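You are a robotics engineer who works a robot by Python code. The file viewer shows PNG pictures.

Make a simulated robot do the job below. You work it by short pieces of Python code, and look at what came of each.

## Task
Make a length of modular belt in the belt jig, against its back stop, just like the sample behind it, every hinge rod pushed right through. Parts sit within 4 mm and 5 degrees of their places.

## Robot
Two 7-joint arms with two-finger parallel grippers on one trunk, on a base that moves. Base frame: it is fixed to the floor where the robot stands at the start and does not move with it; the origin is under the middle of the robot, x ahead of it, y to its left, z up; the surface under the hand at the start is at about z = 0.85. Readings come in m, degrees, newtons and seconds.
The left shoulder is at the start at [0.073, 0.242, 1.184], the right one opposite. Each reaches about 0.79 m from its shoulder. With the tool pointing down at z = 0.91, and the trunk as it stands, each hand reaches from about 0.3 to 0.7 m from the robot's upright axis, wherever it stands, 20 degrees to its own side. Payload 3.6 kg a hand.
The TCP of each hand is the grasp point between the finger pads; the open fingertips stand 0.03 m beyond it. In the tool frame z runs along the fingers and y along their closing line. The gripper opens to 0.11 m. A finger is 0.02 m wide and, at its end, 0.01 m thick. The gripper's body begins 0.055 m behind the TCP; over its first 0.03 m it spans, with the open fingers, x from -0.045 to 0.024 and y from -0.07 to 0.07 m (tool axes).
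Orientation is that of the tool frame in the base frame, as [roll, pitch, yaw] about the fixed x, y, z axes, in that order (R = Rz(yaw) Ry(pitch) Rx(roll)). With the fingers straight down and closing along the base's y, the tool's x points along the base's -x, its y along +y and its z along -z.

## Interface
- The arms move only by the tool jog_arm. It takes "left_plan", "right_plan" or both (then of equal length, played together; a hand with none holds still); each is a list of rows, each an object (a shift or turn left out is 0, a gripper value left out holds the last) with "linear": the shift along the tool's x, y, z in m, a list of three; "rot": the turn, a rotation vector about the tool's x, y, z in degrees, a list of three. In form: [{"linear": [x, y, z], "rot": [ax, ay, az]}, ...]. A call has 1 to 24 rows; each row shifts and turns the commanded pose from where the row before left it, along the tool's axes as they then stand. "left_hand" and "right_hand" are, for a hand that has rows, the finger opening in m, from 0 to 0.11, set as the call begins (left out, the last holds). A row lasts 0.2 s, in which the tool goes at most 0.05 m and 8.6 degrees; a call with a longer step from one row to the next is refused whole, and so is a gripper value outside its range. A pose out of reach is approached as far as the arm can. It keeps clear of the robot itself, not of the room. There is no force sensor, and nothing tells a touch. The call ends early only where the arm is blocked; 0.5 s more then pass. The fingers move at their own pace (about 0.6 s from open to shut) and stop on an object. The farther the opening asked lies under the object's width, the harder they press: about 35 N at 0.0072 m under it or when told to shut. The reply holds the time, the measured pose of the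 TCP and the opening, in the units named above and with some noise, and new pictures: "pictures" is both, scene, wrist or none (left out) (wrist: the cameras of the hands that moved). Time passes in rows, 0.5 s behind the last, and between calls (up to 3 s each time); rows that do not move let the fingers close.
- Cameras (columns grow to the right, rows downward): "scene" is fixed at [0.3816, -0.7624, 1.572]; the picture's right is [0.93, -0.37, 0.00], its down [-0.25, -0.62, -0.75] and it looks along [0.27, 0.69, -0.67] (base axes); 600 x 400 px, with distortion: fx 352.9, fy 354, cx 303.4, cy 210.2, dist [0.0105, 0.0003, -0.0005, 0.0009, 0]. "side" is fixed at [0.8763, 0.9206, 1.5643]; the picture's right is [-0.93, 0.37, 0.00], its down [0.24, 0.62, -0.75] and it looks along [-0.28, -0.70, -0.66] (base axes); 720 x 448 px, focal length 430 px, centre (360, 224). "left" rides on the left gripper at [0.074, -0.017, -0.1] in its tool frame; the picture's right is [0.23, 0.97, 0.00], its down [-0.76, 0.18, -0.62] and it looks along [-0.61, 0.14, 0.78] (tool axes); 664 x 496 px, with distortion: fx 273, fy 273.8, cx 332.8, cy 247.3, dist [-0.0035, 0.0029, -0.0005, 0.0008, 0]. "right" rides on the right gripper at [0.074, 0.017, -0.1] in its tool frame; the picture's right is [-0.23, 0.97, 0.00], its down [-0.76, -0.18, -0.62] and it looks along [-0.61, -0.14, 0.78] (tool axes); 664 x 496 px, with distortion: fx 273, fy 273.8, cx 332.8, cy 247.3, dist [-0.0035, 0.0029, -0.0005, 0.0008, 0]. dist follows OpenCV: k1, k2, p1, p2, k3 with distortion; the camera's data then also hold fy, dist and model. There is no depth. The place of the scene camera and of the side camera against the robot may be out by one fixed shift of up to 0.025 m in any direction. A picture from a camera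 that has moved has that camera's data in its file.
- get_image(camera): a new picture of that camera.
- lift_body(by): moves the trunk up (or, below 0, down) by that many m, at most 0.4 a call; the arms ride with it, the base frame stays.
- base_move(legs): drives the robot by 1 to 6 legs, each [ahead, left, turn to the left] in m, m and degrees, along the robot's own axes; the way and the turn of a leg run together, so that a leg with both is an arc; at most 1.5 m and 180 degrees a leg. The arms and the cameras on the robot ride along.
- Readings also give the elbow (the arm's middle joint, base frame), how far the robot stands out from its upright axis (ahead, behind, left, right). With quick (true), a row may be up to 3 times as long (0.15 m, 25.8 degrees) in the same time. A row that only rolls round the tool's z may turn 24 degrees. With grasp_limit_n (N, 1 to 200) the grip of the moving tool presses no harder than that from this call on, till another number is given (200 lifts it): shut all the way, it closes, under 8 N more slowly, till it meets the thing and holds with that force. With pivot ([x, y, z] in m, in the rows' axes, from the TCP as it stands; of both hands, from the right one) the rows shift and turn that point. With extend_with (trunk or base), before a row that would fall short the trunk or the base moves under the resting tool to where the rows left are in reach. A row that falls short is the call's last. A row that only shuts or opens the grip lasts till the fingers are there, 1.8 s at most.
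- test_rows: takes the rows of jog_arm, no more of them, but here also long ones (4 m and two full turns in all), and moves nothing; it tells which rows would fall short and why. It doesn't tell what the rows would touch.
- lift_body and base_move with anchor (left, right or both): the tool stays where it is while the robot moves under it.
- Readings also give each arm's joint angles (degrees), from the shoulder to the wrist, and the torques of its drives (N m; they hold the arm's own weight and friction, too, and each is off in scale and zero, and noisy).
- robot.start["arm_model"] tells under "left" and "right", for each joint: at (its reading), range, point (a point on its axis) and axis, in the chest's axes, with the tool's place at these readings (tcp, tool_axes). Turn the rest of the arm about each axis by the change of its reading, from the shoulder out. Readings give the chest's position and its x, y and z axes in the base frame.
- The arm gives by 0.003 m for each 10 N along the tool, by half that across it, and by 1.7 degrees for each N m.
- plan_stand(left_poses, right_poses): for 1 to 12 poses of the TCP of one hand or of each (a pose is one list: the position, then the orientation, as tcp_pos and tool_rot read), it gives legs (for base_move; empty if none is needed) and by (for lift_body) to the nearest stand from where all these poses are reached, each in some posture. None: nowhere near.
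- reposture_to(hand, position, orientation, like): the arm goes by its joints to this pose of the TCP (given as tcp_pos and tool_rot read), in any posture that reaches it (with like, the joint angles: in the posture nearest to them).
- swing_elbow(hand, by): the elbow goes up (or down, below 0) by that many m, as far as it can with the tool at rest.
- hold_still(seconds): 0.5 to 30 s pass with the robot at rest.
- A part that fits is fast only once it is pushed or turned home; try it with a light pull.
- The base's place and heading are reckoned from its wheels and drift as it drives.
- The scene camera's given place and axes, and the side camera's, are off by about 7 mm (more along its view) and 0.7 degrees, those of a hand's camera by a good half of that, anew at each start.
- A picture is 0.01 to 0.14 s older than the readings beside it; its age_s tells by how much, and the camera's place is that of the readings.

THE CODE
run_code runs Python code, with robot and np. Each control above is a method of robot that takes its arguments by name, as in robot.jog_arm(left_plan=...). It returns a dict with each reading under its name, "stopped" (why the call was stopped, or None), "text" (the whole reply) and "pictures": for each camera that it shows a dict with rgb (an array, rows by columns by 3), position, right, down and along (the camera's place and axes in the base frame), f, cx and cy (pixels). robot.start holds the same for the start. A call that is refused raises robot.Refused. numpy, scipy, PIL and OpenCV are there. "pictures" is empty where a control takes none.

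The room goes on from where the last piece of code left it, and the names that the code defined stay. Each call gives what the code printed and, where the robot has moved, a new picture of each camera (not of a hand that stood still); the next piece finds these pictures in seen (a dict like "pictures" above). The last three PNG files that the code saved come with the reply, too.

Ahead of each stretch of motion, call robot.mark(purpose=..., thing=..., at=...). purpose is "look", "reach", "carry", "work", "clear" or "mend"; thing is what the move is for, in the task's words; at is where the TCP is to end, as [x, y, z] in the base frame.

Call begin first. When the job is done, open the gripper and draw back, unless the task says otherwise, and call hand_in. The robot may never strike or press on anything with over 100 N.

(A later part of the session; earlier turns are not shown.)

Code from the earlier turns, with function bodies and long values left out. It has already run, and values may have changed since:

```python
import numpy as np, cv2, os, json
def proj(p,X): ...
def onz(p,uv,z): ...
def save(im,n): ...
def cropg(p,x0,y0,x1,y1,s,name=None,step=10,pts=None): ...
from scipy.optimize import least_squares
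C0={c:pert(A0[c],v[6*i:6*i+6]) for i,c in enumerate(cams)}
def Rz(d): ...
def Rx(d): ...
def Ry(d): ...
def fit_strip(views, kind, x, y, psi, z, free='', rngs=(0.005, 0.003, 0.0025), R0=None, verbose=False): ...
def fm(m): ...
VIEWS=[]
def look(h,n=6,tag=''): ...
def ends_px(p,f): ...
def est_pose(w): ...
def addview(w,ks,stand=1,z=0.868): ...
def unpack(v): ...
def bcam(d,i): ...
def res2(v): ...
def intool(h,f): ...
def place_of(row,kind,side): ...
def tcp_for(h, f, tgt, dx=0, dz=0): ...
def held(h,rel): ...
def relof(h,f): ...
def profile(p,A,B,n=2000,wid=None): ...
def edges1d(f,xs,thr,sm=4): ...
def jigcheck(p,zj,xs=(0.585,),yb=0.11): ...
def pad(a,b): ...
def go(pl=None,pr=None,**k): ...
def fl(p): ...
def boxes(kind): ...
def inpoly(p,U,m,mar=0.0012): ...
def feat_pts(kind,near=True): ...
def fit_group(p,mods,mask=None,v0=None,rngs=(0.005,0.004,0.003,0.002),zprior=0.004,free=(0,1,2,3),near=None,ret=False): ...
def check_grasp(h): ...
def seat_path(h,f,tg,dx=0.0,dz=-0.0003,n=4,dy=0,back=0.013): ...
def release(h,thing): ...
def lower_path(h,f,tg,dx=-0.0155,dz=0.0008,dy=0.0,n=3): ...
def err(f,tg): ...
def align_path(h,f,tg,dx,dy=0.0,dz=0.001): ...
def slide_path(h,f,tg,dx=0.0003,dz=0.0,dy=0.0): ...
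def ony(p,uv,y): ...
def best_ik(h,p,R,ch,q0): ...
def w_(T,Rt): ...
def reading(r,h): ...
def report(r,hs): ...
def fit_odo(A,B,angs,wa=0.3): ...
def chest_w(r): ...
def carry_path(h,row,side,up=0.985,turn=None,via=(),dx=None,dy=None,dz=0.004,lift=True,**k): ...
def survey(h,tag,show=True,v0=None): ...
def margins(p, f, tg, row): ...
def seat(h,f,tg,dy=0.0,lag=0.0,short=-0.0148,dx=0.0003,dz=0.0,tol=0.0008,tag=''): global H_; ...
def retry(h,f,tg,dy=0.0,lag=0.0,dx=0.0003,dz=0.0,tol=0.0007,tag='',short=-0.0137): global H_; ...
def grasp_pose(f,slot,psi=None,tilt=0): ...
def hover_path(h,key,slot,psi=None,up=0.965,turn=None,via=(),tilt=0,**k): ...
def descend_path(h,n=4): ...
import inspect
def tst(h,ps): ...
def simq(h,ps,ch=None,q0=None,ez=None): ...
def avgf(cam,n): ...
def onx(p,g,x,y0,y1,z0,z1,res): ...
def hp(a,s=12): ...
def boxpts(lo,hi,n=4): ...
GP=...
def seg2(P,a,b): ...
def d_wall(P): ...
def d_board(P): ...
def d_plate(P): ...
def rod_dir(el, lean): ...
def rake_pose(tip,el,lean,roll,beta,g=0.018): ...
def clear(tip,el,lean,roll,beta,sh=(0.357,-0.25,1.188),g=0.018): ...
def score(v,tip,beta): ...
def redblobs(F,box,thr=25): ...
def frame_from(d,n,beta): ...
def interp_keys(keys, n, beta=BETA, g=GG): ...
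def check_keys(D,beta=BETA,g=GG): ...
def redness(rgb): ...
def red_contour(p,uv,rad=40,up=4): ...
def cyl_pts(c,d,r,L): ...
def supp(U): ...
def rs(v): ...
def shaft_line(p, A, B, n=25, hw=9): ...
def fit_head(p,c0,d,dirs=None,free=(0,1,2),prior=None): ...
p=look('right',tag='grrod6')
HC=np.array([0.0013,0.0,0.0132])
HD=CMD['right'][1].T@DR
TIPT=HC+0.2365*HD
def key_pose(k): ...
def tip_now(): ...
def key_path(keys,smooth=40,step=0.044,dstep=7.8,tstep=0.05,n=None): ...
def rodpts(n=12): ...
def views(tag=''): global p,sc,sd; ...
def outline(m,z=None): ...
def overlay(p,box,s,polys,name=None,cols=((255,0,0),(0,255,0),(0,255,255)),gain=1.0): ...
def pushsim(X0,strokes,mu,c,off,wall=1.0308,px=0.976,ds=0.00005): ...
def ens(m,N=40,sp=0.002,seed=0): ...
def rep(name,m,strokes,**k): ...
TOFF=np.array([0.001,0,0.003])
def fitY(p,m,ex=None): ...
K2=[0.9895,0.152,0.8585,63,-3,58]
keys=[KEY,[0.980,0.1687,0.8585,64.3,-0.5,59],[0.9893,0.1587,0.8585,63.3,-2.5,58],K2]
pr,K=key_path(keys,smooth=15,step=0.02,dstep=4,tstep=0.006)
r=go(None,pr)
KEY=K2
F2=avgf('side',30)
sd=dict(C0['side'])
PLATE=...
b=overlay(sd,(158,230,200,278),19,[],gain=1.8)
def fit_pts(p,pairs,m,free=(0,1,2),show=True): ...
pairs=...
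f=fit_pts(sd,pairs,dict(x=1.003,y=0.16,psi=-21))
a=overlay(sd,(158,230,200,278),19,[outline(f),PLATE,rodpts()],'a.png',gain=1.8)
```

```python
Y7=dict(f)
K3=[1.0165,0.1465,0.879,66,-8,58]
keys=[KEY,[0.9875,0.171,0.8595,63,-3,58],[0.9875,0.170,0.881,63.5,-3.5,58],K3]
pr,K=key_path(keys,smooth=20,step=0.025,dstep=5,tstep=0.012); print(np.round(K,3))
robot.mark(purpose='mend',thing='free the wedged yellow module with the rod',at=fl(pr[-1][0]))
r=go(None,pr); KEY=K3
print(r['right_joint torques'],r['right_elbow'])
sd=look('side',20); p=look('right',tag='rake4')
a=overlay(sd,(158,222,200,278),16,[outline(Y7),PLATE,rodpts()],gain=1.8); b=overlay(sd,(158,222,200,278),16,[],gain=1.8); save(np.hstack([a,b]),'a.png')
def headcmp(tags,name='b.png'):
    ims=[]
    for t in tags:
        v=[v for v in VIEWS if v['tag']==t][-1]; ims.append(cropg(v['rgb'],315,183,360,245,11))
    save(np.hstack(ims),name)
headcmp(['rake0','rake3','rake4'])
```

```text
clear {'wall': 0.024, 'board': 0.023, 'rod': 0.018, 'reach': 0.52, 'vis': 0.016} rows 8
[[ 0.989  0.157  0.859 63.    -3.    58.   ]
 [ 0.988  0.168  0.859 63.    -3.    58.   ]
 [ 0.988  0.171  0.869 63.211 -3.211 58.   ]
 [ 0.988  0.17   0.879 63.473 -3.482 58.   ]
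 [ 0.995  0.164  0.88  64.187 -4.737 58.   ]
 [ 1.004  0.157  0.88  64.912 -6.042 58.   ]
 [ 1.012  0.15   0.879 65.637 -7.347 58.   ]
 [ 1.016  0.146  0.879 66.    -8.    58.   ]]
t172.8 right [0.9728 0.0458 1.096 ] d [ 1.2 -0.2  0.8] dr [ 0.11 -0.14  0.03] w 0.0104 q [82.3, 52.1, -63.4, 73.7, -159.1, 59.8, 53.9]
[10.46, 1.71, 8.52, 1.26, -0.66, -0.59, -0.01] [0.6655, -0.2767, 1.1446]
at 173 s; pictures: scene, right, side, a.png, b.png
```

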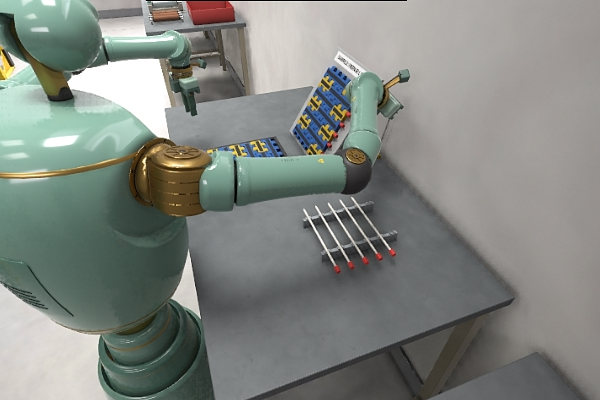

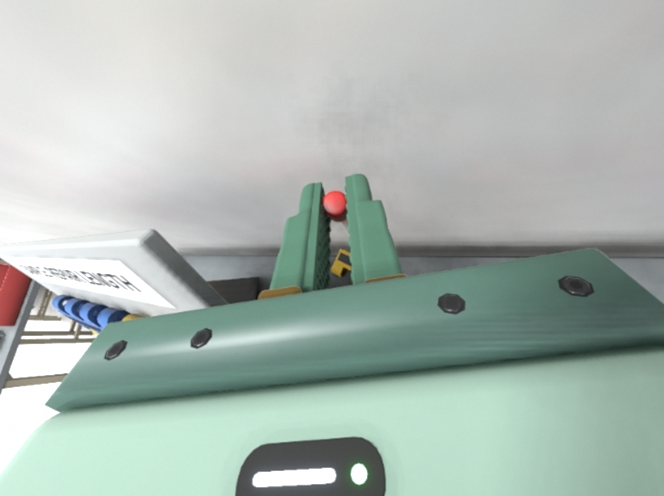

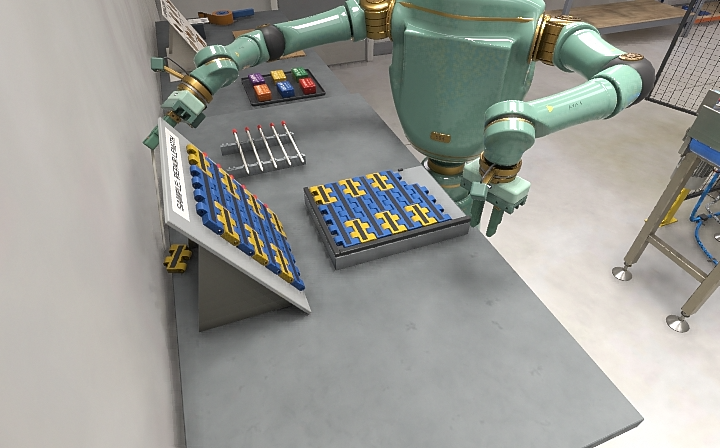

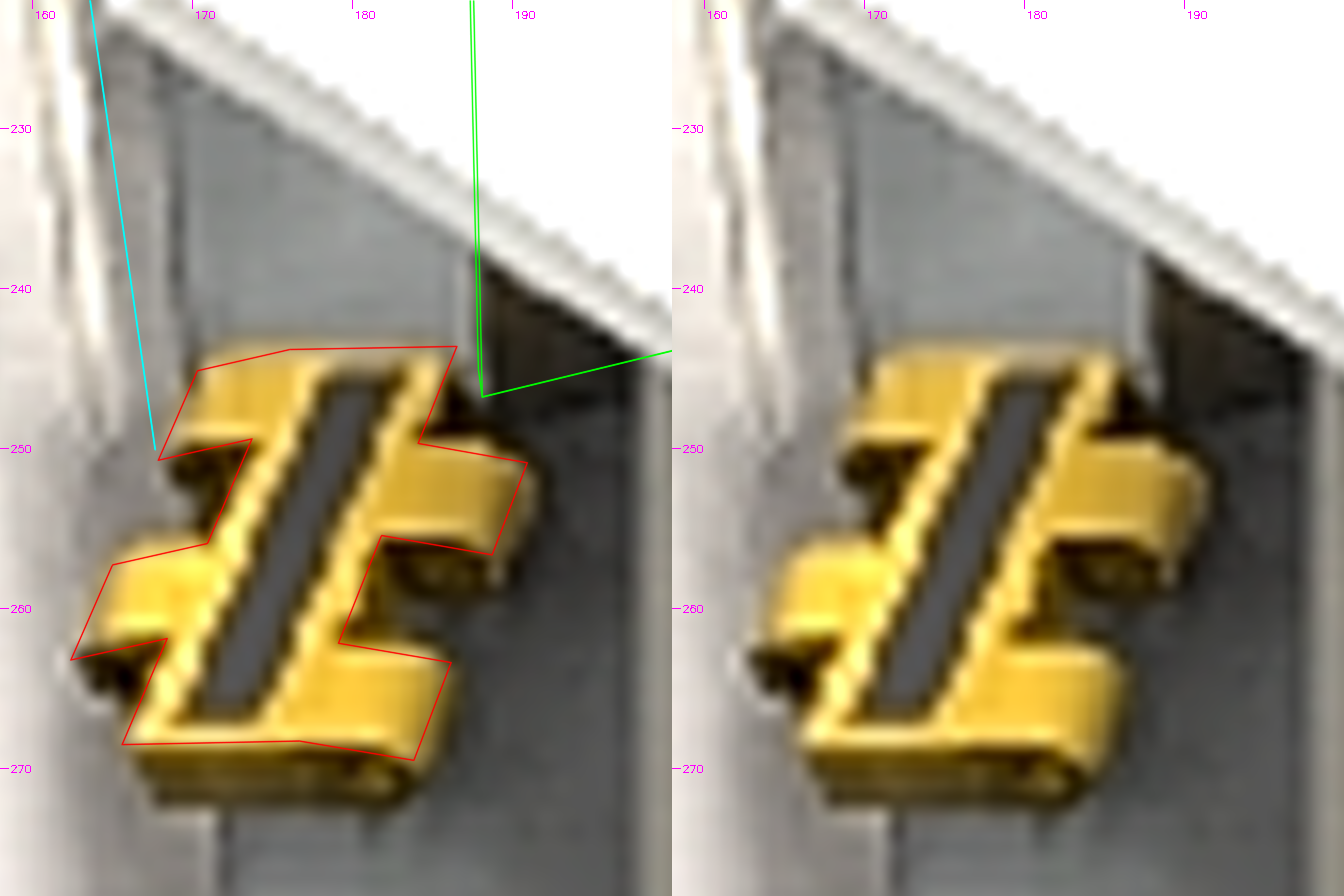

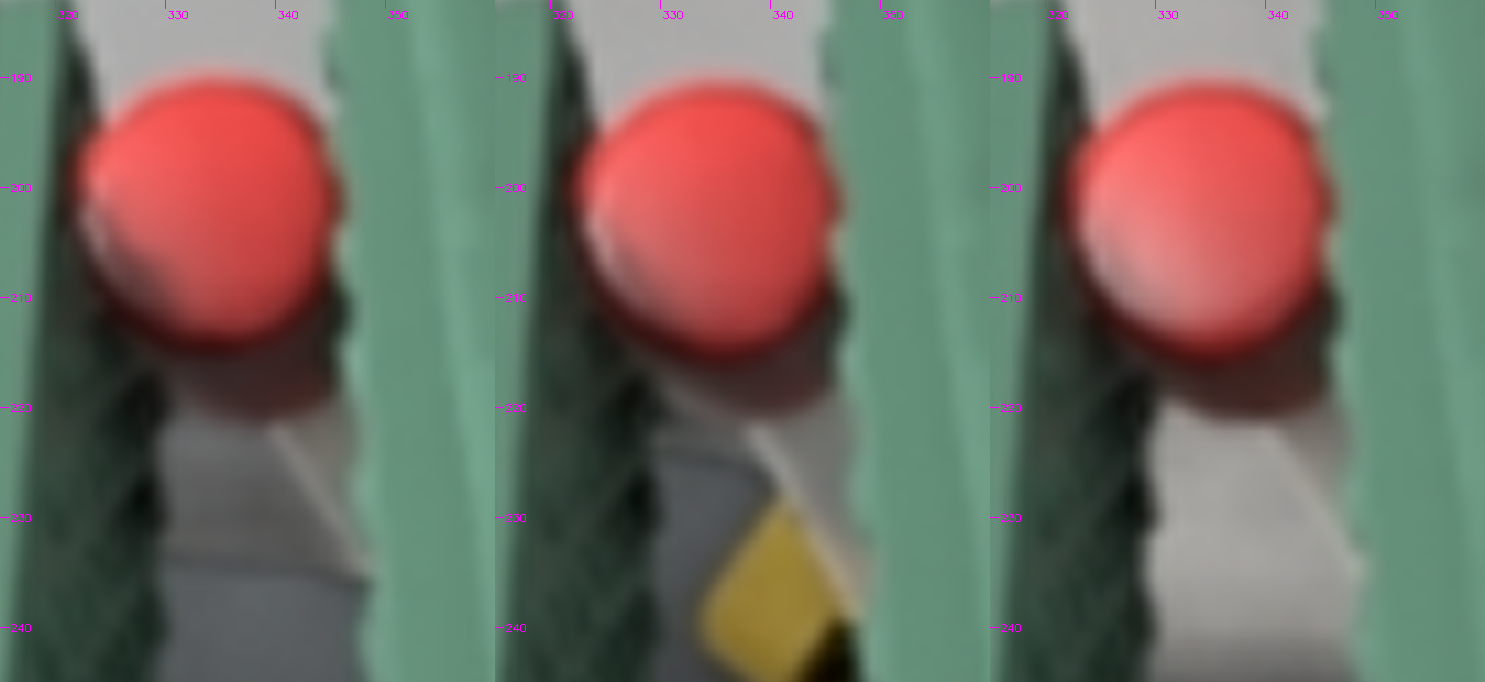

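```python
sc=look('scene',20)
def set_rod(theta):
    global HD,TIPT
    HD=Ry(theta)@np.array([-0.70711,0,0.70711]); TIPT=HC+0.2365*HD
for th in (0,1,1.5,2):
    set_rod(th); print(th,np.round(tip_now(),4),np.round(proj(sd,tip_now()),1),np.round(proj(sc,tip_now()),1))
set_rod(1.6)
a=overlay(sc,(370,95,410,160),14,[rodpts(),outline(Y7)],gain=1.3); b=overlay(sd,(148,195,188,260),14,[rodpts()],gain=1.3); save(np.hstack([a,b]),'a.png')
f=fitY(sd,dict(x=1.002,y=0.1597,psi=-20.3))
```

```text
0 [1.0165 0.1465 0.879 ] [167.7 250.1] [377.6 147.5]
1 [1.0204 0.1472 0.88  ] [165.7 250.5] [378.5 147. ]
1.5 [1.0224 0.1476 0.8805] [164.6 250.6] [378.9 146.7]
2 [1.0244 0.1479 0.881 ] [163.6 250.8] [379.4 146.4]
Y x1.0023 y0.1606 z0.8688 psi-20.72 L0.0679 W0.0118 tilt[0. 0.] rms0.16 n54/10
at 173 s; pictures: a.png
```

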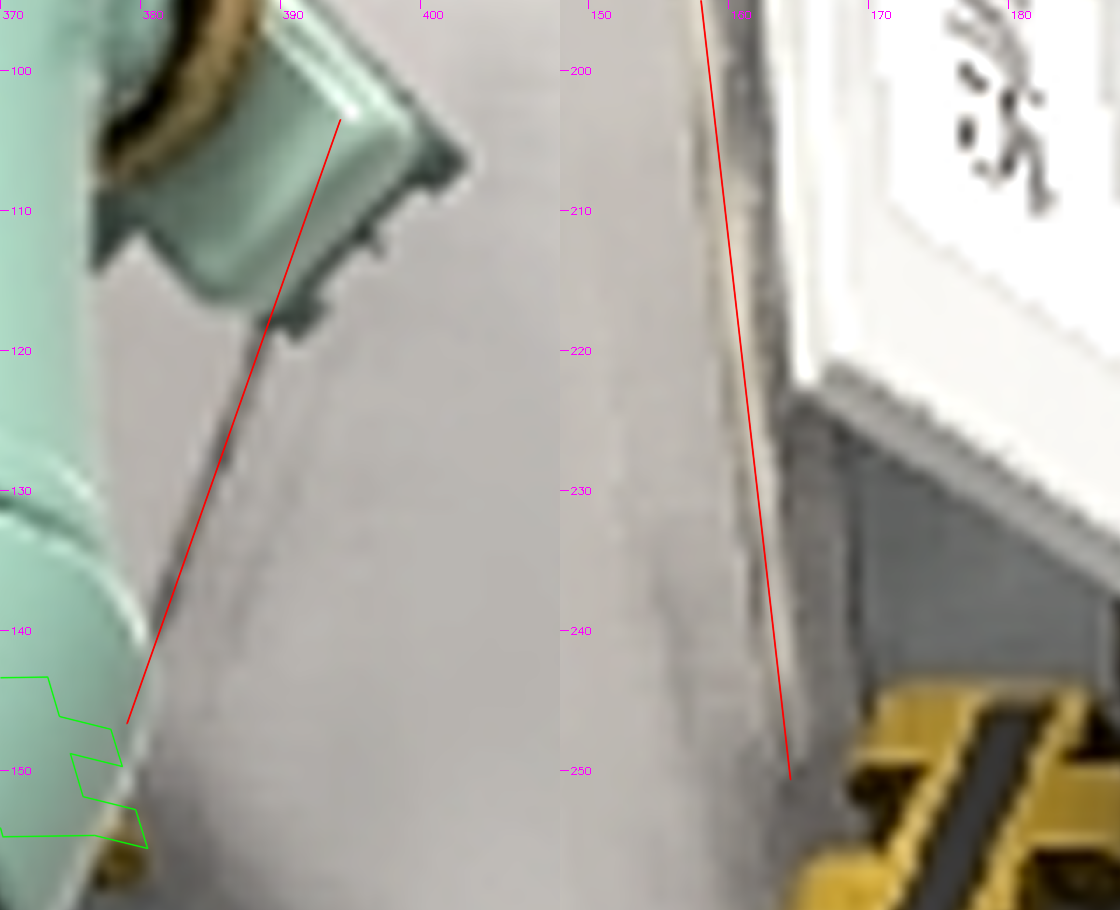

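```python
Y7=dict(f)
src=inspect.getsource(pushsim).replace('0.122','0.1255').replace('px=0.976','px=0.9785').replace('wall=1.0308','wall=1.0312').replace('mu[:,None]','mu')
exec(src)
def ens(m,N=60,sp=0.002,seed=0,mup=(0.3,1.0),mue=(0.6,1.2),sm=1.0):
    g=np.random.default_rng(seed); mu=np.c_[np.repeat(g.uniform(*mup,(N,1)),5,1),np.repeat(g.uniform(*mue,(N,1)),15,1)]
    return np.array([m['x'],m['y'],np.radians(m['psi'])])+g.normal(size=(N,3))*[0.0002,0.0003,0.005]*sm,mu,g.uniform(0.023,0.035,N),g.normal(size=(N,2))*sp
def mf(m,a,b): return (np.array([m['x'],m['y'],0])+Rz(m['psi'])@[a,b,0])[:2]
P0=mf(Y7,0.018,-0.009); print(P0,mf(Y7,0.0146,-0.0024))
for nm,W in dict(a=[P0,[1.0165,0.1535],[1.0165,0.180]],b=[P0,[1.0165,0.1535],[1.020,0.180]],c=[P0,[1.0165,0.1535],[1.0175,0.17],[1.021,0.185]],d=[P0,[1.018,0.153],[1.023,0.178]]).items():
    rep(nm,Y7,[W],sp=0.0012)
for x0,ps in((1.0065,-0.6),(1.005,-0.6),(1.004,-2.5),(1.0045,2),(1.002,-0.6)):
    m=dict(x=x0,y=0.178,psi=ps)
    for a,dx in((-0.004,0),(-0.008,0),(-0.008,0.003),(-0.013,0.003)):
        s0=mf(m,a,0.044); rep('%.4f %.1f | %.3f %.3f'%(x0,ps,a,dx),m,[[s0,s0+[dx-0.0004,-0.04],s0+[dx-0.001,-0.11]]],sp=0.0012,N=30)
```

```text
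[1.016  0.1459] [1.0151 0.1532]
a x [1.0006 1.0014 1.0019] y [0.1797 0.182  0.1842] psi [-5.5  1.2  8.6] jam 0.00
b x [1.0041 1.0048 1.0052] y [0.1801 0.1821 0.1841] psi [-4.7  1.6  4. ] jam 0.00
c x [1.0041 1.0057 1.0062] y [0.1851 0.1865 0.1889] psi [-1.8  1.9  4. ] jam 0.00
d x [1.0056 1.0064 1.0071] y [0.1783 0.1802 0.1821] psi [-3.5  0.3  1.7] jam 0.00
1.0065 -0.6 | -0.004 0.000 x [1.0057 1.0059 1.0061] y [0.0697 0.0711 0.0738] psi [-0.2  0.1  0.4] jam 0.00
1.0065 -0.6 | -0.008 0.000 x [1.0057 1.0059 1.0061] y [0.0697 0.0712 0.0738] psi [-0.2  0.1  0.4] jam 0.00
1.0065 -0.6 | -0.008 0.003 x [1.0063 1.0064 1.0066] y [0.0697 0.0712 0.0741] psi [-1.  -0.7 -0.6] jam 0.03
1.0065 -0.6 | -0.013 0.003 x [1.0063 1.0064 1.0068] y [0.0697 0.0715 0.0742] psi [-1.3 -0.7 -0.6] jam 0.10
1.0050 -0.6 | -0.004 0.000 x [1.005  1.0051 1.0053] y [0.0698 0.0712 0.0739] psi [1.  1.3 1.6] jam 0.00
1.0050 -0.6 | -0.008 0.000 x [1.005  1.0051 1.0053] y [0.0699 0.0713 0.074 ] psi [1.  1.3 1.6] jam 0.00
1.0050 -0.6 | -0.008 0.003 x [1.0063 1.0064 1.0064] y [0.0696 0.0711 0.0738] psi [-0.7 -0.6 -0.5] jam 0.00
1.0050 -0.6 | -0.013 0.003 x [1.0063 1.0064 1.0065] y [0.0699 0.0712 0.074 ] psi [-0.7 -0.6 -0.4] jam 0.00
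1.0040 -2.5 | -0.004 0.000 x [1.0051 1.0053 1.0055] y [0.0698 0.0713 0.0739] psi [0.8 1.1 1.4] jam 0.00
1.0040 -2.5 | -0.008 0.000 x [1.0051 1.0053 1.0055] y [0.0701 0.0715 0.0742] psi [0.8 1.1 1.4] jam 0.00
1.0040 -2.5 | -0.008 0.003 x [1.0063 1.0064 1.0065] y [0.0699 0.0714 0.0741] psi [-0.8 -0.6 -0.6] jam 0.00
1.0040 -2.5 | -0.013 0.003 x [1.0063 1.0064 1.0065] y [0.0702 0.0716 0.0744] psi [-0.9 -0.6 -0.6] jam 0.00
1.0045 2.0 | -0.004 0.000 x [0.988  1.0027 1.0049] y [0.0694 0.0711 0.0742] psi [-23.2  -1.2   2. ] jam 0.23
1.0045 2.0 | -0.008 0.000 x [0.9948 1.0047 1.0048] y [0.0692 0.0711 0.0736] psi [-11.4   1.8   2.1] jam 0.13
1.0045 2.0 | -0.008 0.003 x [1.0052 1.0054 1.0056] y [0.0695 0.0709 0.0736] psi [0.5 0.9 1.2] jam 0.00
1.0045 2.0 | -0.013 0.003 x [1.0052 1.0054 1.0056] y [0.0696 0.0708 0.0737] psi [0.5 0.9 1.3] jam 0.00
1.0020 -0.6 | -0.004 0.000 x [0.9585 0.9973 1.0052] y [0.0692 0.0714 0.0979] psi [-72.3 -13.1   1.8] jam 0.87
1.0020 -0.6 | -0.008 0.000 x [0.991  1.0047 1.0051] y [0.0699 0.0715 0.075 ] psi [-21.7   1.6   2.1] jam 0.80
1.0020 -0.6 | -0.008 0.003 x [1.0049 1.005  1.0052] y [0.0699 0.0714 0.074 ] psi [1.1 1.5 1.8] jam 0.00
1.0020 -0.6 | -0.013 0.003 x [1.0049 1.005  1.0052] y [0.0703 0.0716 0.0744] psi [1.1 1.5 1.8] jam 0.00
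at 173 s; pictures: none, as the robot has not moved
```

```python
def clear2(k):
    T,R=key_pose(k); T=T+TOFF; P=GP[:,:3]@R.T+T; rr=GP[:,3]; Q=T+(HC+np.linspace(0,0.2365,120)[:,None]*HD)@R.T
    return dict(wall=(d_wall(P)-rr).min(),board=(np.minimum(d_board(P),d_plate(P))-rr).min(),rod=(np.minimum(d_plate(Q),d_board(Q))).min()-0.003,rodwall=d_wall(Q).min()-0.003,reach=np.linalg.norm(T-0.19*R[:,2]-[0.357,-0.25,1.188]))
def check_keys(D,**k):
    cs=[clear2(d) for d in D]; return {k:round(float((max if k=='reach' else min)(c[k] for c in cs)),3) for k in cs[0]}
KEY=list(tip_now())+KEY[3:]; print(KEY)
K4=[1.0212,0.181,0.8585,60,-6,58]
keys=[KEY,[1.0165,0.1480,0.876,66,-6,58],[1.0165,0.1480,0.8585,66,-6,58],[1.0172,0.1545,0.8585,65,-6,58],K4]
pr,K=key_path(keys,smooth=12,step=0.02,dstep=4,tstep=0.007); print(np.round(K,4)); print(np.round(simq('right',pr)[::2])); tst('right',pr)
```

```text
[np.float64(1.022814200191767), np.float64(0.14762647874292592), np.float64(0.880573660491797), 66, -8, 58]
clear {'wall': 0.017, 'board': 0.011, 'rod': 0.039, 'rodwall': 0.007, 'reach': 0.527} rows 10
[[ 1.0203  0.1478  0.8787 66.     -7.1894 58.    ]
 [ 1.0165  0.148   0.8741 66.     -6.     58.    ]
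 [ 1.0165  0.148   0.8677 66.     -6.     58.    ]
 [ 1.0165  0.148   0.8612 66.     -6.     58.    ]
 [ 1.017   0.1522  0.8585 65.3479 -6.     58.    ]
 [ 1.0178  0.1586  0.8585 64.2188 -6.     58.    ]
 [ 1.0188  0.165   0.8585 63.0135 -6.     58.    ]
 [ 1.0198  0.1714  0.8585 61.8081 -6.     58.    ]
 [ 1.0207  0.1778  0.8585 60.6027 -6.     58.    ]
 [ 1.0212  0.181   0.8585 60.     -6.     58.    ]]
[[  82.   53.  -63.   73. -157.   58.   52.    0.]
 [  81.   53.  -63.   73. -153.   54.   49.    0.]
 [  79.   53.  -62.   72. -153.   52.   50.    0.]
 [  77.   53.  -61.   71. -152.   48.   52.    0.]
 [  76.   52.  -60.   70. -151.   44.   53.    0.]]
test: every row is in reach
at 173 s; pictures: scene, side
```

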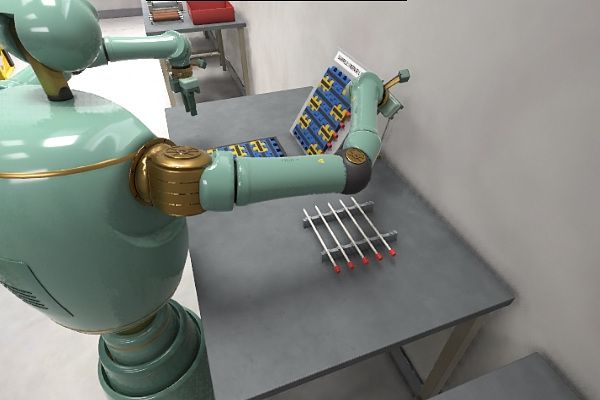

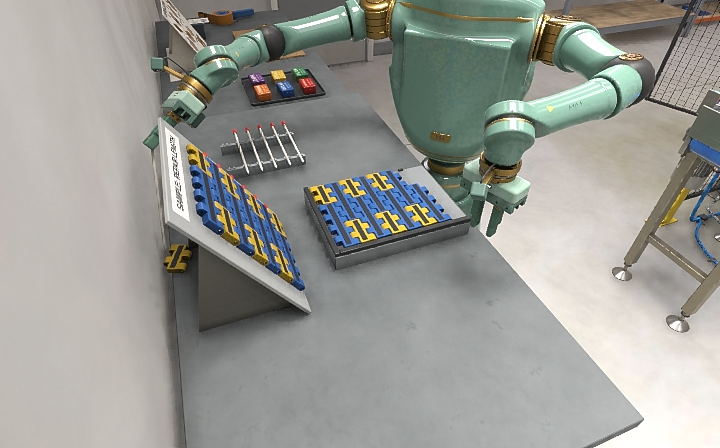

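```python
def best_ang(tip,els,leans=np.arange(-14,3,2.),rolls=range(30,100,10),j5=-156,top=3):
    out=[]
    for el in els:
        for le in leans:
            for ro in rolls:
                c=clear2(list(tip)+[el,le,ro]); out.append((min(c['wall'],c['board'],c['rod']*2),el,le,ro))
    out.sort(reverse=True); res=[]
    for o in out:
        q=simq('right',[key_pose(list(tip)+list(o[1:]))])[0]
        if q[4]>j5 and q[7]<0.5 and q[5]>25: res.append((np.round(o,3).tolist(),np.round(q[4:7]).tolist()))
        if len(res)>=top: break
    return res
print(best_ang([1.0165,0.148,0.8585],(62,65)))
print(best_ang([1.0212,0.181,0.8585],(56,58)))
print(best_ang([1.0212,0.181,0.8585],(52,)))
print(best_ang([0.998,0.23,0.8585],(42,46,50)))
```

```text
[([0.043, 62.0, -12.0, 30.0], [-151.0, 28.0, 51.0]), ([0.042, 65.0, -12.0, 30.0], [-153.0, 36.0, 49.0]), ([0.036, 62.0, -10.0, 40.0], [-152.0, 35.0, 53.0])]
[([0.026, 58.0, -10.0, 40.0], [-151.0, 27.0, 55.0]), ([0.023, 56.0, -8.0, 50.0], [-151.0, 31.0, 59.0]), ([0.019, 58.0, -8.0, 50.0], [-152.0, 35.0, 56.0])]
[([0.029, 52.0, -14.0, 50.0], [178.0, 40.0, 87.0]), ([0.026, 52.0, -14.0, 60.0], [177.0, 52.0, 89.0]), ([0.017, 52.0, -6.0, 60.0], [-150.0, 31.0, 64.0])]
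[([0.02, 42.0, -10.0, 60.0], [174.0, 32.0, 98.0]), ([0.017, 42.0, -10.0, 70.0], [176.0, 44.0, 99.0]), ([0.016, 46.0, -10.0, 60.0], [178.0, 38.0, 91.0])]
at 173 s; pictures: none, as the robot has not moved
```

```python
K4=[1.0212,0.181,0.8585,56.5,-8,48]
keys=[KEY,[1.0165,0.1480,0.876,65,-7.5,52],[1.0165,0.1483,0.8585,64.5,-7.5,49],[1.0172,0.1545,0.8585,63,-7.5,48],K4]
pr,K=key_path(keys,smooth=12,step=0.02,dstep=4,tstep=0.007); print(np.round(K,4)); print(np.round(simq('right',pr)[::2]))
r=go(None,pr); KEY=K4
print(r['right_joint torques'],r['right_elbow'])
sd=look('side',20); p=look('right',tag='rake5')
def fit_any(p,m,dx=0.004,dy=0.006,dps=8):
    best=None
    for ox in(0,-dx,dx):
        for oy in(0,-dy,dy):
            for op in(0,-dps,dps,-2*dps,2*dps):
                try: f=fit_strip([p],'Y',m['x']+ox,m['y']+oy,m['psi']+op,0.8688,'',rngs=(0.005,0.004,0.004))
                except Exception: continue
                if np.isfinite(f['rms']) and abs(f['x']-m['x'])<0.025 and abs(f['y']-m['y'])<0.025:
                    sc_=f['n']+2*f['nend']-30*f['rms']
                    if best is None or sc_>best[0]: best=(sc_,f)
    print(fm(best[1])); return best[1]
import warnings; warnings.filterwarnings('ignore')
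f=fit_any(sd,dict(x=1.005,y=0.181,psi=0))
a=overlay(sd,(158,228,200,284),16,[outline(f),PLATE,rodpts()],gain=1.8); b=overlay(sd,(158,228,200,284),16,[],gain=1.8); save(np.hstack([a,b]),'a.png')
```

```text
clear {'wall': 0.023, 'board': 0.023, 'rod': 0.038, 'rodwall': 0.007, 'reach': 0.517} rows 11
[[ 1.0213  0.1477  0.8795 65.7664 -7.8832 56.5987]
 [ 1.0184  0.1479  0.8774 65.297  -7.6485 53.7822]
 [ 1.0165  0.148   0.8732 64.9214 -7.5    51.5281]
 [ 1.0165  0.1482  0.8669 64.7414 -7.5    50.4482]
 [ 1.0165  0.1483  0.8606 64.5614 -7.5    49.3682]
 [ 1.017   0.153   0.8585 63.3733 -7.5    48.2489]
 [ 1.0179  0.1592  0.8585 61.8484 -7.5886 48.    ]
 [ 1.0188  0.1654  0.8585 60.3203 -7.7061 48.    ]
 [ 1.0198  0.1717  0.8585 58.7922 -7.8237 48.    ]
 [ 1.0207  0.1779  0.8585 57.2641 -7.9412 48.    ]
 [ 1.0212  0.181   0.8585 56.5    -8.     48.    ]]
[[  81.   53.  -63.   75. -158.   58.   53.    0.]
 [  78.   56.  -62.   76. -152.   50.   50.    0.]
 [  76.   56.  -62.   76. -151.   45.   49.    0.]
 [  74.   57.  -60.   75. -148.   38.   50.    0.]
 [  71.   57.  -59.   75. -148.   33.   52.    0.]
 [  69.   56.  -57.   74. -149.   30.   54.    0.]]
t175.3 right [0.9733 0.041  1.0521] d [ 1.6 -0.3  0.8] dr [-0.03 -0.17 -0.09] w 0.0104 q [68.6, 56.1, -56.5, 73.3, -148.0, 29.6, 53.3]
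[9.94, 3.01, 9.17, 1.54, -0.32, -0.71, -0.02] [0.6524, -0.3078, 1.1041]
Y x1.0028 y0.1814 z0.8688 psi-2.83 L0.0679 W0.0118 tilt[0. 0.] rms0.14 n54/10
at 175 s; pictures: scene, right, side, a.png
```

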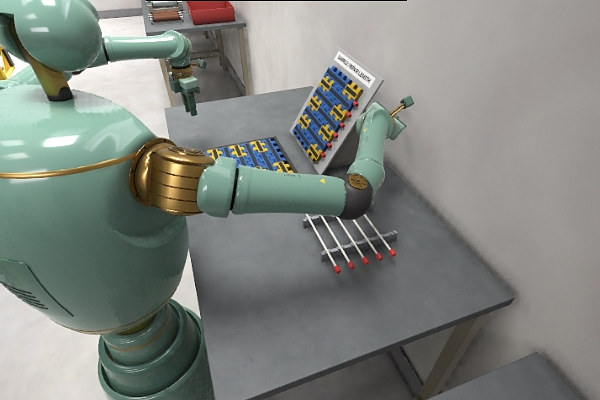

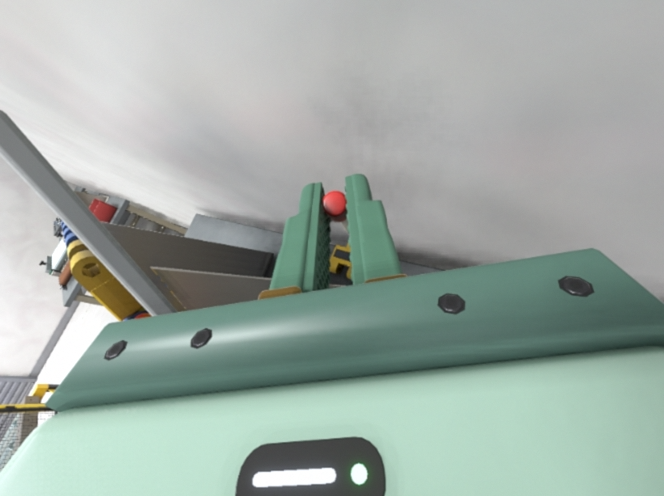

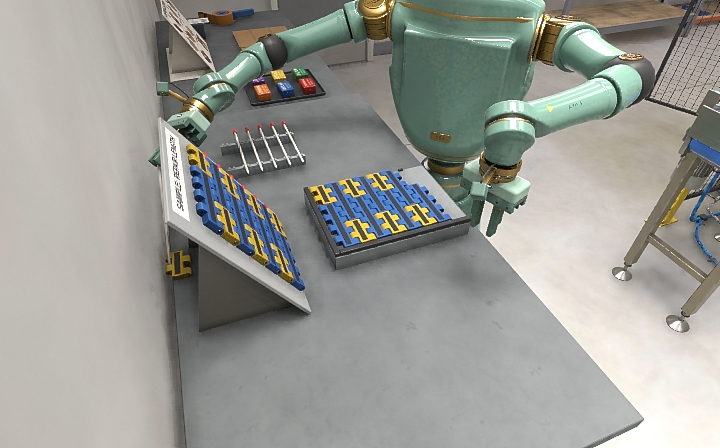

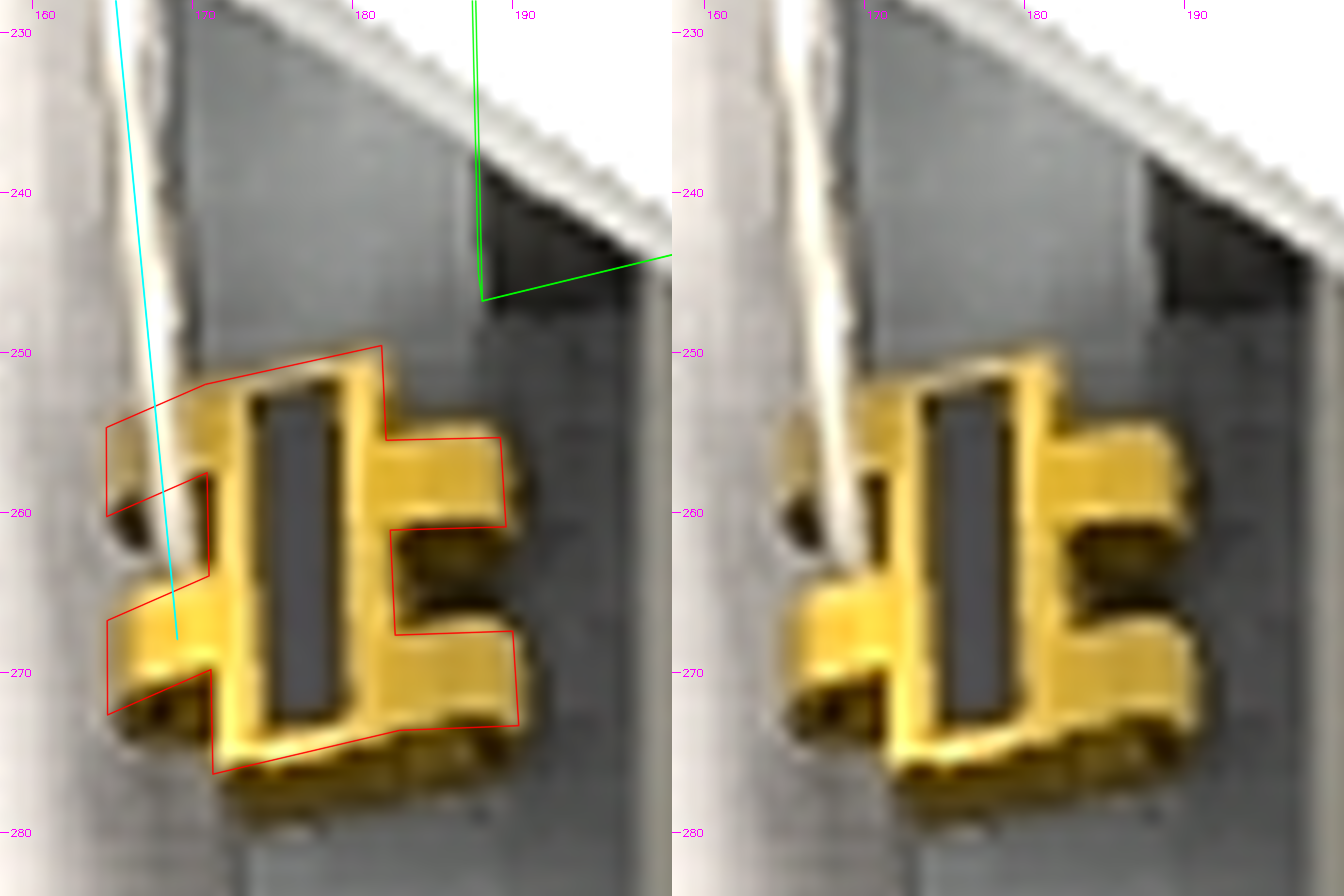

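```python
Y7=dict(f); set_rod(1.3)
for tip in([1.0,0.229,0.857],[1.0,0.215,0.857],[1.0,0.20,0.857]):
    for el in (40,45,50,55,60,70):
        out=[]
        for le in np.arange(-16,8,2.):
            for ro in range(-30,190,10):
                c=clear2(list(tip)+[el,le,ro]); out.append((min(c['wall'],c['board'],c['rod']*2),el,le,ro,c['reach']))
        out.sort(reverse=True); ok=[]
        for o in out[:60]:
            q=simq('right',[key_pose(list(tip)+list(o[1:4]))])[0]
            if -160<q[4]<0 and q[7]<0.5 and q[5]>12: ok.append((np.round(o,3).tolist(),np.round(q[4:7]).tolist())); break
        print(tip[1],np.round(out[0],3).tolist(),ok)
```

```text
0.229 [0.036, 40.0, -8.0, 30.0, 0.55] [([0.021, 40.0, -2.0, 70.0, 0.529], [-147.0, 20.0, 71.0])]
0.229 [0.036, 45.0, -8.0, 30.0, 0.542] [([0.016, 45.0, -2.0, 60.0, 0.537], [-130.0, 14.0, 54.0])]
0.229 [0.029, 50.0, -6.0, 30.0, 0.55] [([0.02, 50.0, -8.0, 40.0, 0.521], [-147.0, 12.0, 56.0])]
0.229 [0.019, 55.0, -8.0, 30.0, 0.533] [([0.019, 55.0, -6.0, 40.0, 0.534], [-125.0, 15.0, 37.0])]
0.229 [0.018, 60.0, -8.0, 10.0, 0.565] [([0.018, 60.0, -8.0, 10.0, 0.565], [-68.0, 33.0, -59.0])]
0.229 [0.006, 70.0, -10.0, 80.0, 0.589] [([0.0, 70.0, -10.0, -20.0, 0.602], [-71.0, 61.0, -93.0])]
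0.215 [0.036, 40.0, -6.0, 60.0, 0.512] [([0.03, 40.0, -4.0, 70.0, 0.514], [-158.0, 25.0, 78.0])]
0.215 [0.04, 45.0, -8.0, 30.0, 0.538] [([0.026, 45.0, -4.0, 60.0, 0.52], [-148.0, 19.0, 66.0])]
0.215 [0.037, 50.0, -8.0, 30.0, 0.532] [([0.024, 50.0, -4.0, 50.0, 0.53], [-126.0, 13.0, 46.0])]
0.215 [0.029, 55.0, -6.0, 30.0, 0.543] [([0.026, 55.0, -8.0, 40.0, 0.516], [-146.0, 22.0, 51.0])]
0.215 [0.021, 60.0, -6.0, 20.0, 0.56] [([0.021, 60.0, -6.0, 20.0, 0.56], [-68.0, 28.0, -46.0])]
0.215 [0.009, 70.0, -10.0, -20.0, 0.598] [([0.009, 70.0, -10.0, -20.0, 0.598], [-71.0, 59.0, -90.0])]
0.2 [0.038, 40.0, -6.0, 70.0, 0.499] [([0.03, 40.0, -4.0, 70.0, 0.51], [-157.0, 24.0, 79.0])]
0.2 [0.039, 45.0, -8.0, 30.0, 0.535] [([0.036, 45.0, -6.0, 60.0, 0.505], [-160.0, 24.0, 74.0])]
0.2 [0.042, 50.0, -8.0, 40.0, 0.513] [([0.034, 50.0, -6.0, 50.0, 0.513], [-146.0, 19.0, 59.0])]
0.2 [0.037, 55.0, -8.0, 30.0, 0.524] [([0.033, 55.0, -10.0, 30.0, 0.51], [-140.0, 12.0, 47.0])]
0.2 [0.03, 60.0, -6.0, 30.0, 0.539] [([0.03, 60.0, -6.0, 30.0, 0.539], [-85.0, 15.0, -5.0])]
0.2 [0.015, 70.0, -8.0, 0.0, 0.572] [([0.015, 70.0, -8.0, 0.0, 0.572], [-76.0, 40.0, -54.0])]
at 175 s; pictures: none, as the robot has not moved
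```

```python
kw=dict(sp=0.0012,N=60,mup=(0.25,0.9),mue=(0.6,1.1))
for a in (-0.003,-0.006,-0.009,-0.013):
    for dx in (0.0,0.003,0.006):
        s0=mf(Y7,a,0.044)
        rep('a %.3f dx %.3f  38mm'%(a,dx),Y7,[[s0,s0+[0,-0.003],s0+[dx,-0.036]]],**kw)
        rep('                 all ',Y7,[[s0,s0+[0,-0.003],s0+[dx,-0.036],s0+[dx,-0.115]]],**kw)
```

```text
a -0.003 dx 0.000  38mm x [1.0019 1.0035 1.0047] y [0.147  0.1485 0.1502] psi [-3.7 -2.1 -0.5] jam 0.00
                 all  x [1.0014 1.0054 1.0066] y [0.0685 0.0708 0.1331] psi [-34.6   0.6   1.2] jam 0.52
a -0.003 dx 0.003  38mm x [1.0024 1.004  1.0054] y [0.1472 0.1485 0.1504] psi [-7.7 -5.9 -3.8] jam 0.00
                 all  x [0.9683 1.0063 1.0071] y [0.0685 0.1077 0.1372] psi [-76.   -0.8   0.6] jam 0.75
a -0.003 dx 0.006  38mm x [1.0028 1.0043 1.0057] y [0.1473 0.1488 0.1508] psi [-11.7  -9.4  -5.4] jam 0.00
                 all  x [0.9687 1.0004 1.0064] y [0.0689 0.1039 0.1358] psi [-78.9 -33.5  -0.7] jam 0.87
a -0.006 dx 0.000  38mm x [1.0039 1.0054 1.006 ] y [0.1473 0.1488 0.1504] psi [-0.7  1.1  1.7] jam 0.00
                 all  x [1.005  1.0053 1.0056] y [0.0683 0.0698 0.0714] psi [0.6 0.9 1.4] jam 0.02
a -0.006 dx 0.003  38mm x [1.0044 1.006  1.0072] y [0.147  0.1485 0.1501] psi [-4.3 -2.6 -0.6] jam 0.00
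                 all  x [1.0063 1.0063 1.0065] y [0.0682 0.0697 0.0718] psi [-0.9 -0.6 -0.6] jam 0.05
a -0.006 dx 0.006  38mm x [1.0049 1.0061 1.0072] y [0.1471 0.1487 0.1505] psi [-8.1 -4.1 -0.8] jam 0.00
                 all  x [1.0014 1.0063 1.0064] y [0.0682 0.0698 0.1338] psi [-31.2  -0.8  -0.6] jam 0.25
a -0.009 dx 0.000  38mm x [1.0054 1.0058 1.006 ] y [0.1476 0.1491 0.1507] psi [1.2 1.6 2. ] jam 0.00
                 all  x [1.005  1.0053 1.0056] y [0.0685 0.07   0.0716] psi [0.6 0.9 1.4] jam 0.00
a -0.009 dx 0.003  38mm x [1.0064 1.0072 1.0072] y [0.1473 0.1488 0.1504] psi [-1.2 -0.6 -0.4] jam 0.00
                 all  x [1.0063 1.0063 1.0064] y [0.0684 0.0698 0.0716] psi [-0.7 -0.6 -0.6] jam 0.00
a -0.009 dx 0.006  38mm x [1.0064 1.0072 1.0073] y [0.1473 0.1488 0.1507] psi [-3.1 -0.7 -0.6] jam 0.02
                 all  x [1.0063 1.0063 1.0065] y [0.0684 0.0699 0.0717] psi [-1.  -0.6 -0.6] jam 0.02
a -0.013 dx 0.000  38mm x [1.0054 1.0058 1.006 ] y [0.1479 0.1495 0.1512] psi [1.3 1.6 2.2] jam 0.00
                 all  x [1.005  1.0053 1.0056] y [0.0688 0.0704 0.0721] psi [0.6 1.  1.5] jam 0.00
a -0.013 dx 0.003  38mm x [1.0068 1.0072 1.0072] y [0.1476 0.1491 0.1509] psi [-0.7 -0.6 -0.1] jam 0.00
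                 all  x [1.0063 1.0064 1.0066] y [0.0685 0.0701 0.0721] psi [-0.9 -0.6 -0.6] jam 0.00
a -0.013 dx 0.006  38mm x [1.0071 1.0072 1.0074] y [0.1475 0.149  0.151 ] psi [-0.8 -0.6 -0.6] jam 0.07
                 all  x [1.0063 1.0064 1.0066] y [0.0686 0.0701 0.0719] psi [-0.8 -0.6 -0.6] jam 0.07
at 175 s; pictures: none, as the robot has not moved
```

```python
KEY=list(tip_now())+KEY[3:]
K5=[0.9995,0.2005,0.857,55,-6.5,42]
keys=[KEY,[1.0185,0.169,0.877,56,-8,47],[0.9965,0.2195,0.877,53,-5.5,42],[0.9965,0.2340,0.857,53,-5.5,40],K5]
pr,K=key_path(keys,smooth=10,step=0.02,dstep=3,tstep=0.009); print(np.round(K,4)); print(np.round(simq('right',pr))); tst('right',pr)
```

```text
clear {'wall': 0.023, 'board': 0.018, 'rod': 0.025, 'rodwall': 0.01, 'reach': 0.535} rows 16
[[ 1.0198  0.1783  0.8618 56.4012 -8.     47.8023]
 [ 1.0192  0.1737  0.8693 56.2035 -8.     47.4069]
 [ 1.0181  0.1701  0.8768 55.9463 -7.9504 46.9123]
 [ 1.0145  0.1782  0.877  55.456  -7.5467 46.0933]
 [ 1.011   0.1862  0.877  54.9757 -7.1464 45.2928]
 [ 1.0075  0.1943  0.877  54.4954 -6.7461 44.4923]
 [ 1.0039  0.2024  0.877  54.0151 -6.3459 43.6918]
 [ 1.0004  0.2105  0.877  53.5347 -5.9456 42.8912]
 [ 0.997   0.2186  0.8768 53.0621 -5.5517 42.0852]
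 [ 0.9965  0.2243  0.8704 53.     -5.5    41.3356]
 [ 0.9965  0.2295  0.8632 53.     -5.5    40.6216]
 [ 0.9967  0.2312  0.857  53.1645 -5.5823 40.1645]
 [ 0.9975  0.2225  0.857  53.6889 -5.8445 40.6889]
 [ 0.9983  0.2137  0.857  54.2134 -6.1067 41.2134]
 [ 0.9991  0.2049  0.857  54.7378 -6.3689 41.7378]
 [ 0.9995  0.2005  0.857  55.     -6.5    42.    ]]
[[  68.   57.  -56.   74. -148.   30.   53.    0.]
 [  69.   58.  -57.   75. -146.   30.   52.    0.]
 [  69.   59.  -57.   76. -144.   29.   51.    0.]
 [  70.   59.  -58.   76. -142.   27.   50.    0.]
 [  70.   59.  -59.   75. -139.   25.   48.    0.]
 [  71.   58.  -60.   74. -136.   23.   45.    0.]
 [  71.   58.  -61.   73. -133.   21.   43.    0.]
 [  72.   57.  -63.   72. -129.   19.   40.    0.]
 [  73.   57.  -65.   71. -124.   16.   37.    0.]
 [  74.   56.  -66.   69. -122.   14.   36.    0.]
 [  74.   55.  -67.   68. -119.   12.   34.    0.]
 [  74.   54.  -68.   67. -119.   12.   33.    0.]
 [  72.   55.  -65.   69. -124.   14.   36.    0.]
 [  70.   56.  -62.   71. -129.   16.   39.    0.]
 [  69.   57.  -60.   72. -133.   19.   42.    0.]
 [  68.   57.  -60.   73. -134.   20.   43.    0.]]
test: every row is in reach
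at 175 s; pictures: scene, side
```

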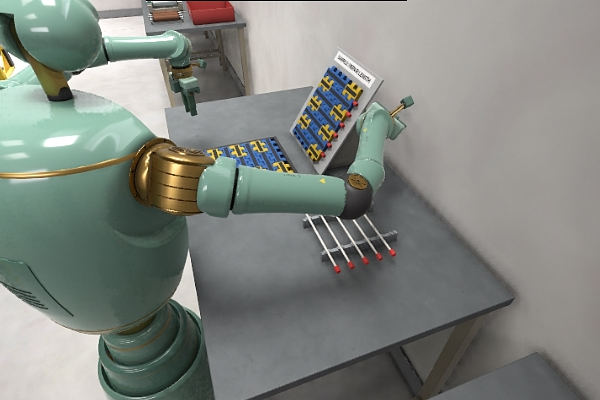

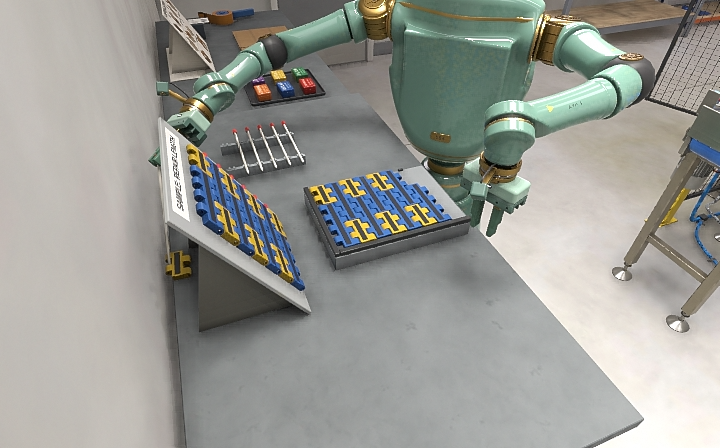

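```python
K5=[0.9965,0.2340,0.857,53,-5.5,42]
keys=[KEY,[1.0185,0.169,0.877,56,-8,47],[0.9965,0.2195,0.877,53,-5.5,43],K5]
pr,K=key_path(keys,smooth=10,step=0.02,dstep=3,tstep=0.011)
robot.mark(purpose='work',thing='rake the yellow module along the wall with the rod',at=fl(pr[-1][0]))
r=go(None,pr); KEY=K5
print(r['right_joint torques'],r['right_elbow'])
def sidecheck(m,tag,box=(158,228,200,290)):
    global sd,p
    sd=look('side',20); p=look('right',tag=tag); f=fit_any(sd,m)
    a=overlay(sd,box,15,[outline(f),PLATE,rodpts()],gain=1.8); b=overlay(sd,box,15,[],gain=1.8); save(np.hstack([a,b]),'a.png'); return f
f=sidecheck(Y7,'rake6')
```

```text
clear {'wall': 0.023, 'board': 0.019, 'rod': 0.027, 'rodwall': 0.01, 'reach': 0.533} rows 11
t177.9 right [0.9604 0.0803 1.0422] d [0.2 0.5 0.6] dr [ 0.01 -0.03 -0.29] w 0.0104 q [72.5, 53.1, -65.3, 67.1, -126.6, 13.9, 39.6]
[10.96, 2.45, 8.73, 1.17, -0.12, -0.63, -0.03] [0.6532, -0.2932, 1.1095]
Y x1.0027 y0.1815 z0.8688 psi-2.19 L0.0679 W0.0118 tilt[0. 0.] rms0.15 n31/9
at 178 s; pictures: scene, right, side, a.png
```

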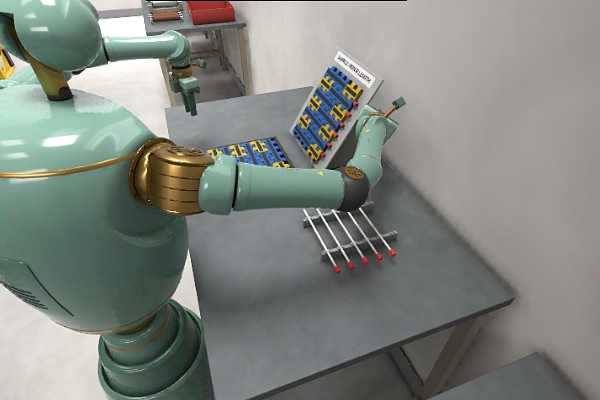

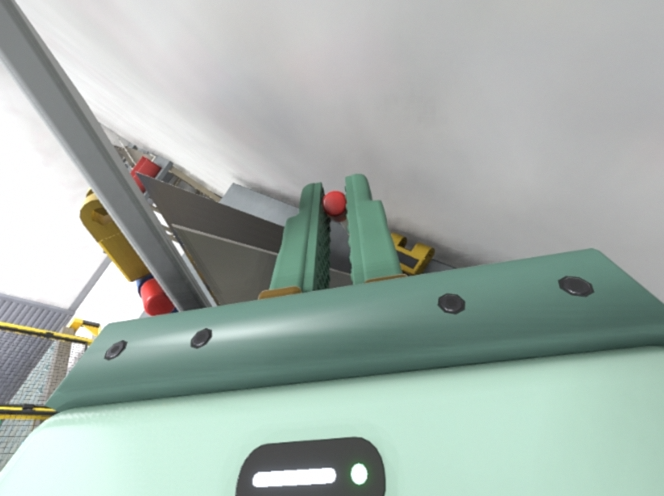

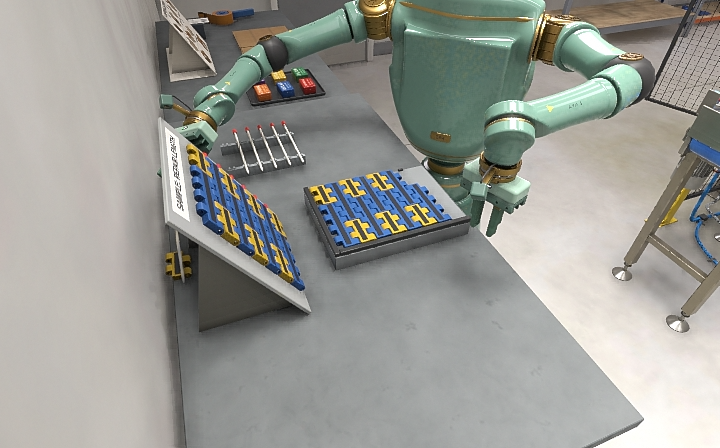

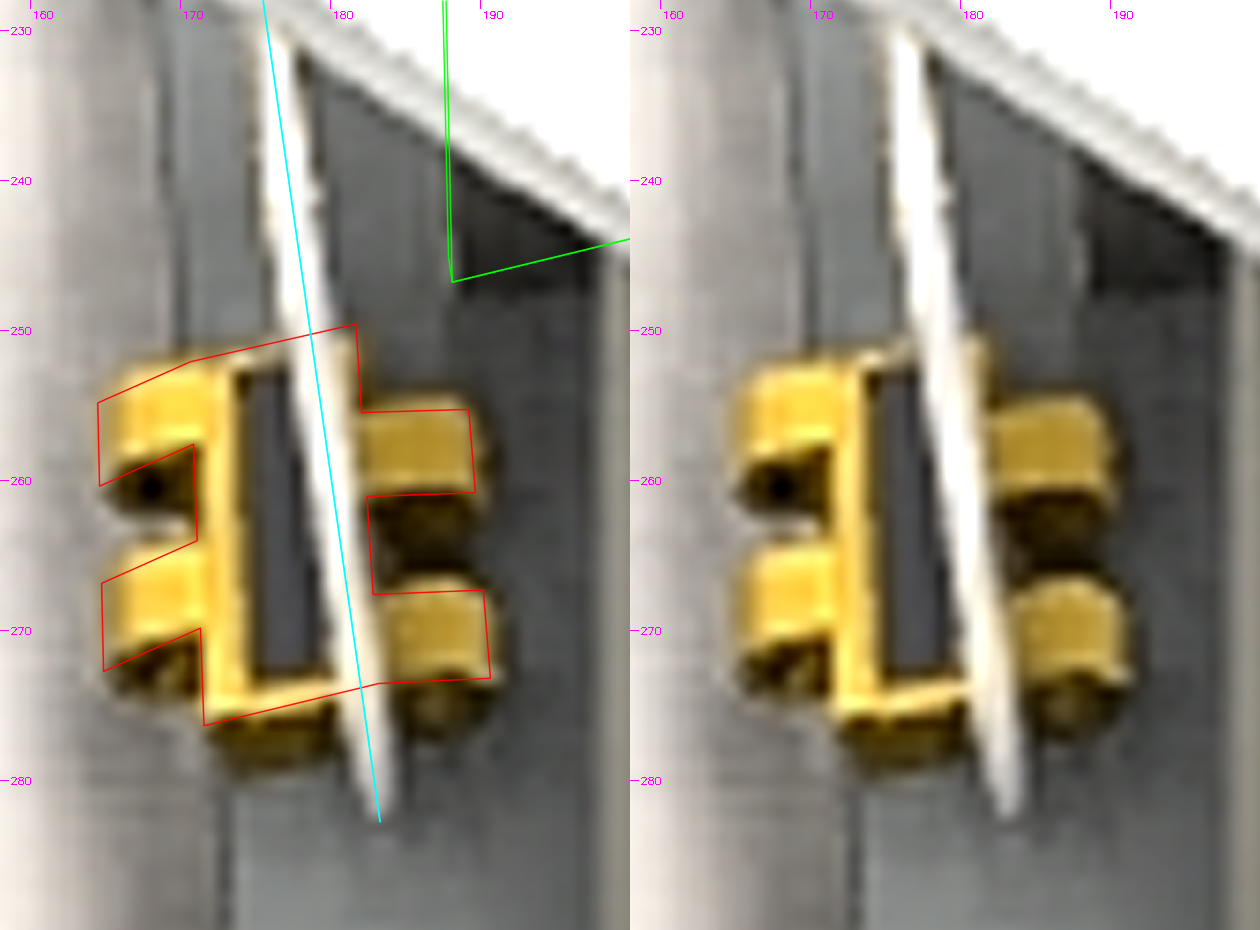

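```python
K6=[0.9995,0.2005,0.857,57,-6.5,42]
pr,K=key_path([KEY,K6],smooth=0,step=0.02,dstep=3,tstep=0.008)
r=go(None,pr); KEY=K6
print(r['right_joint torques'],r['right_elbow'])
f=sidecheck(dict(x=1.006,y=0.151,psi=0),'rake7',box=(158,222,200,280))
```

```text
clear {'wall': 0.036, 'board': 0.018, 'rod': 0.026, 'rodwall': 0.03, 'reach': 0.533} rows 6
t179.5 right [0.9591 0.0597 1.0529] d [ 0.6 -1.   1.3] dr [ 0.12 -0.01  0.02] w 0.0104 q [71.9, 56.4, -62.6, 72.5, -135.1, 22.5, 42.8]
[10.04, 3.06, 9.11, 1.43, -0.08, -0.63, -0.03] [0.6538, -0.3083, 1.1147]
Y x1.0054 y0.1549 z0.8688 psi0.88 L0.0679 W0.0118 tilt[0. 0.] rms0.14 n32/10
at 180 s; pictures: scene, right, side, a.png
```

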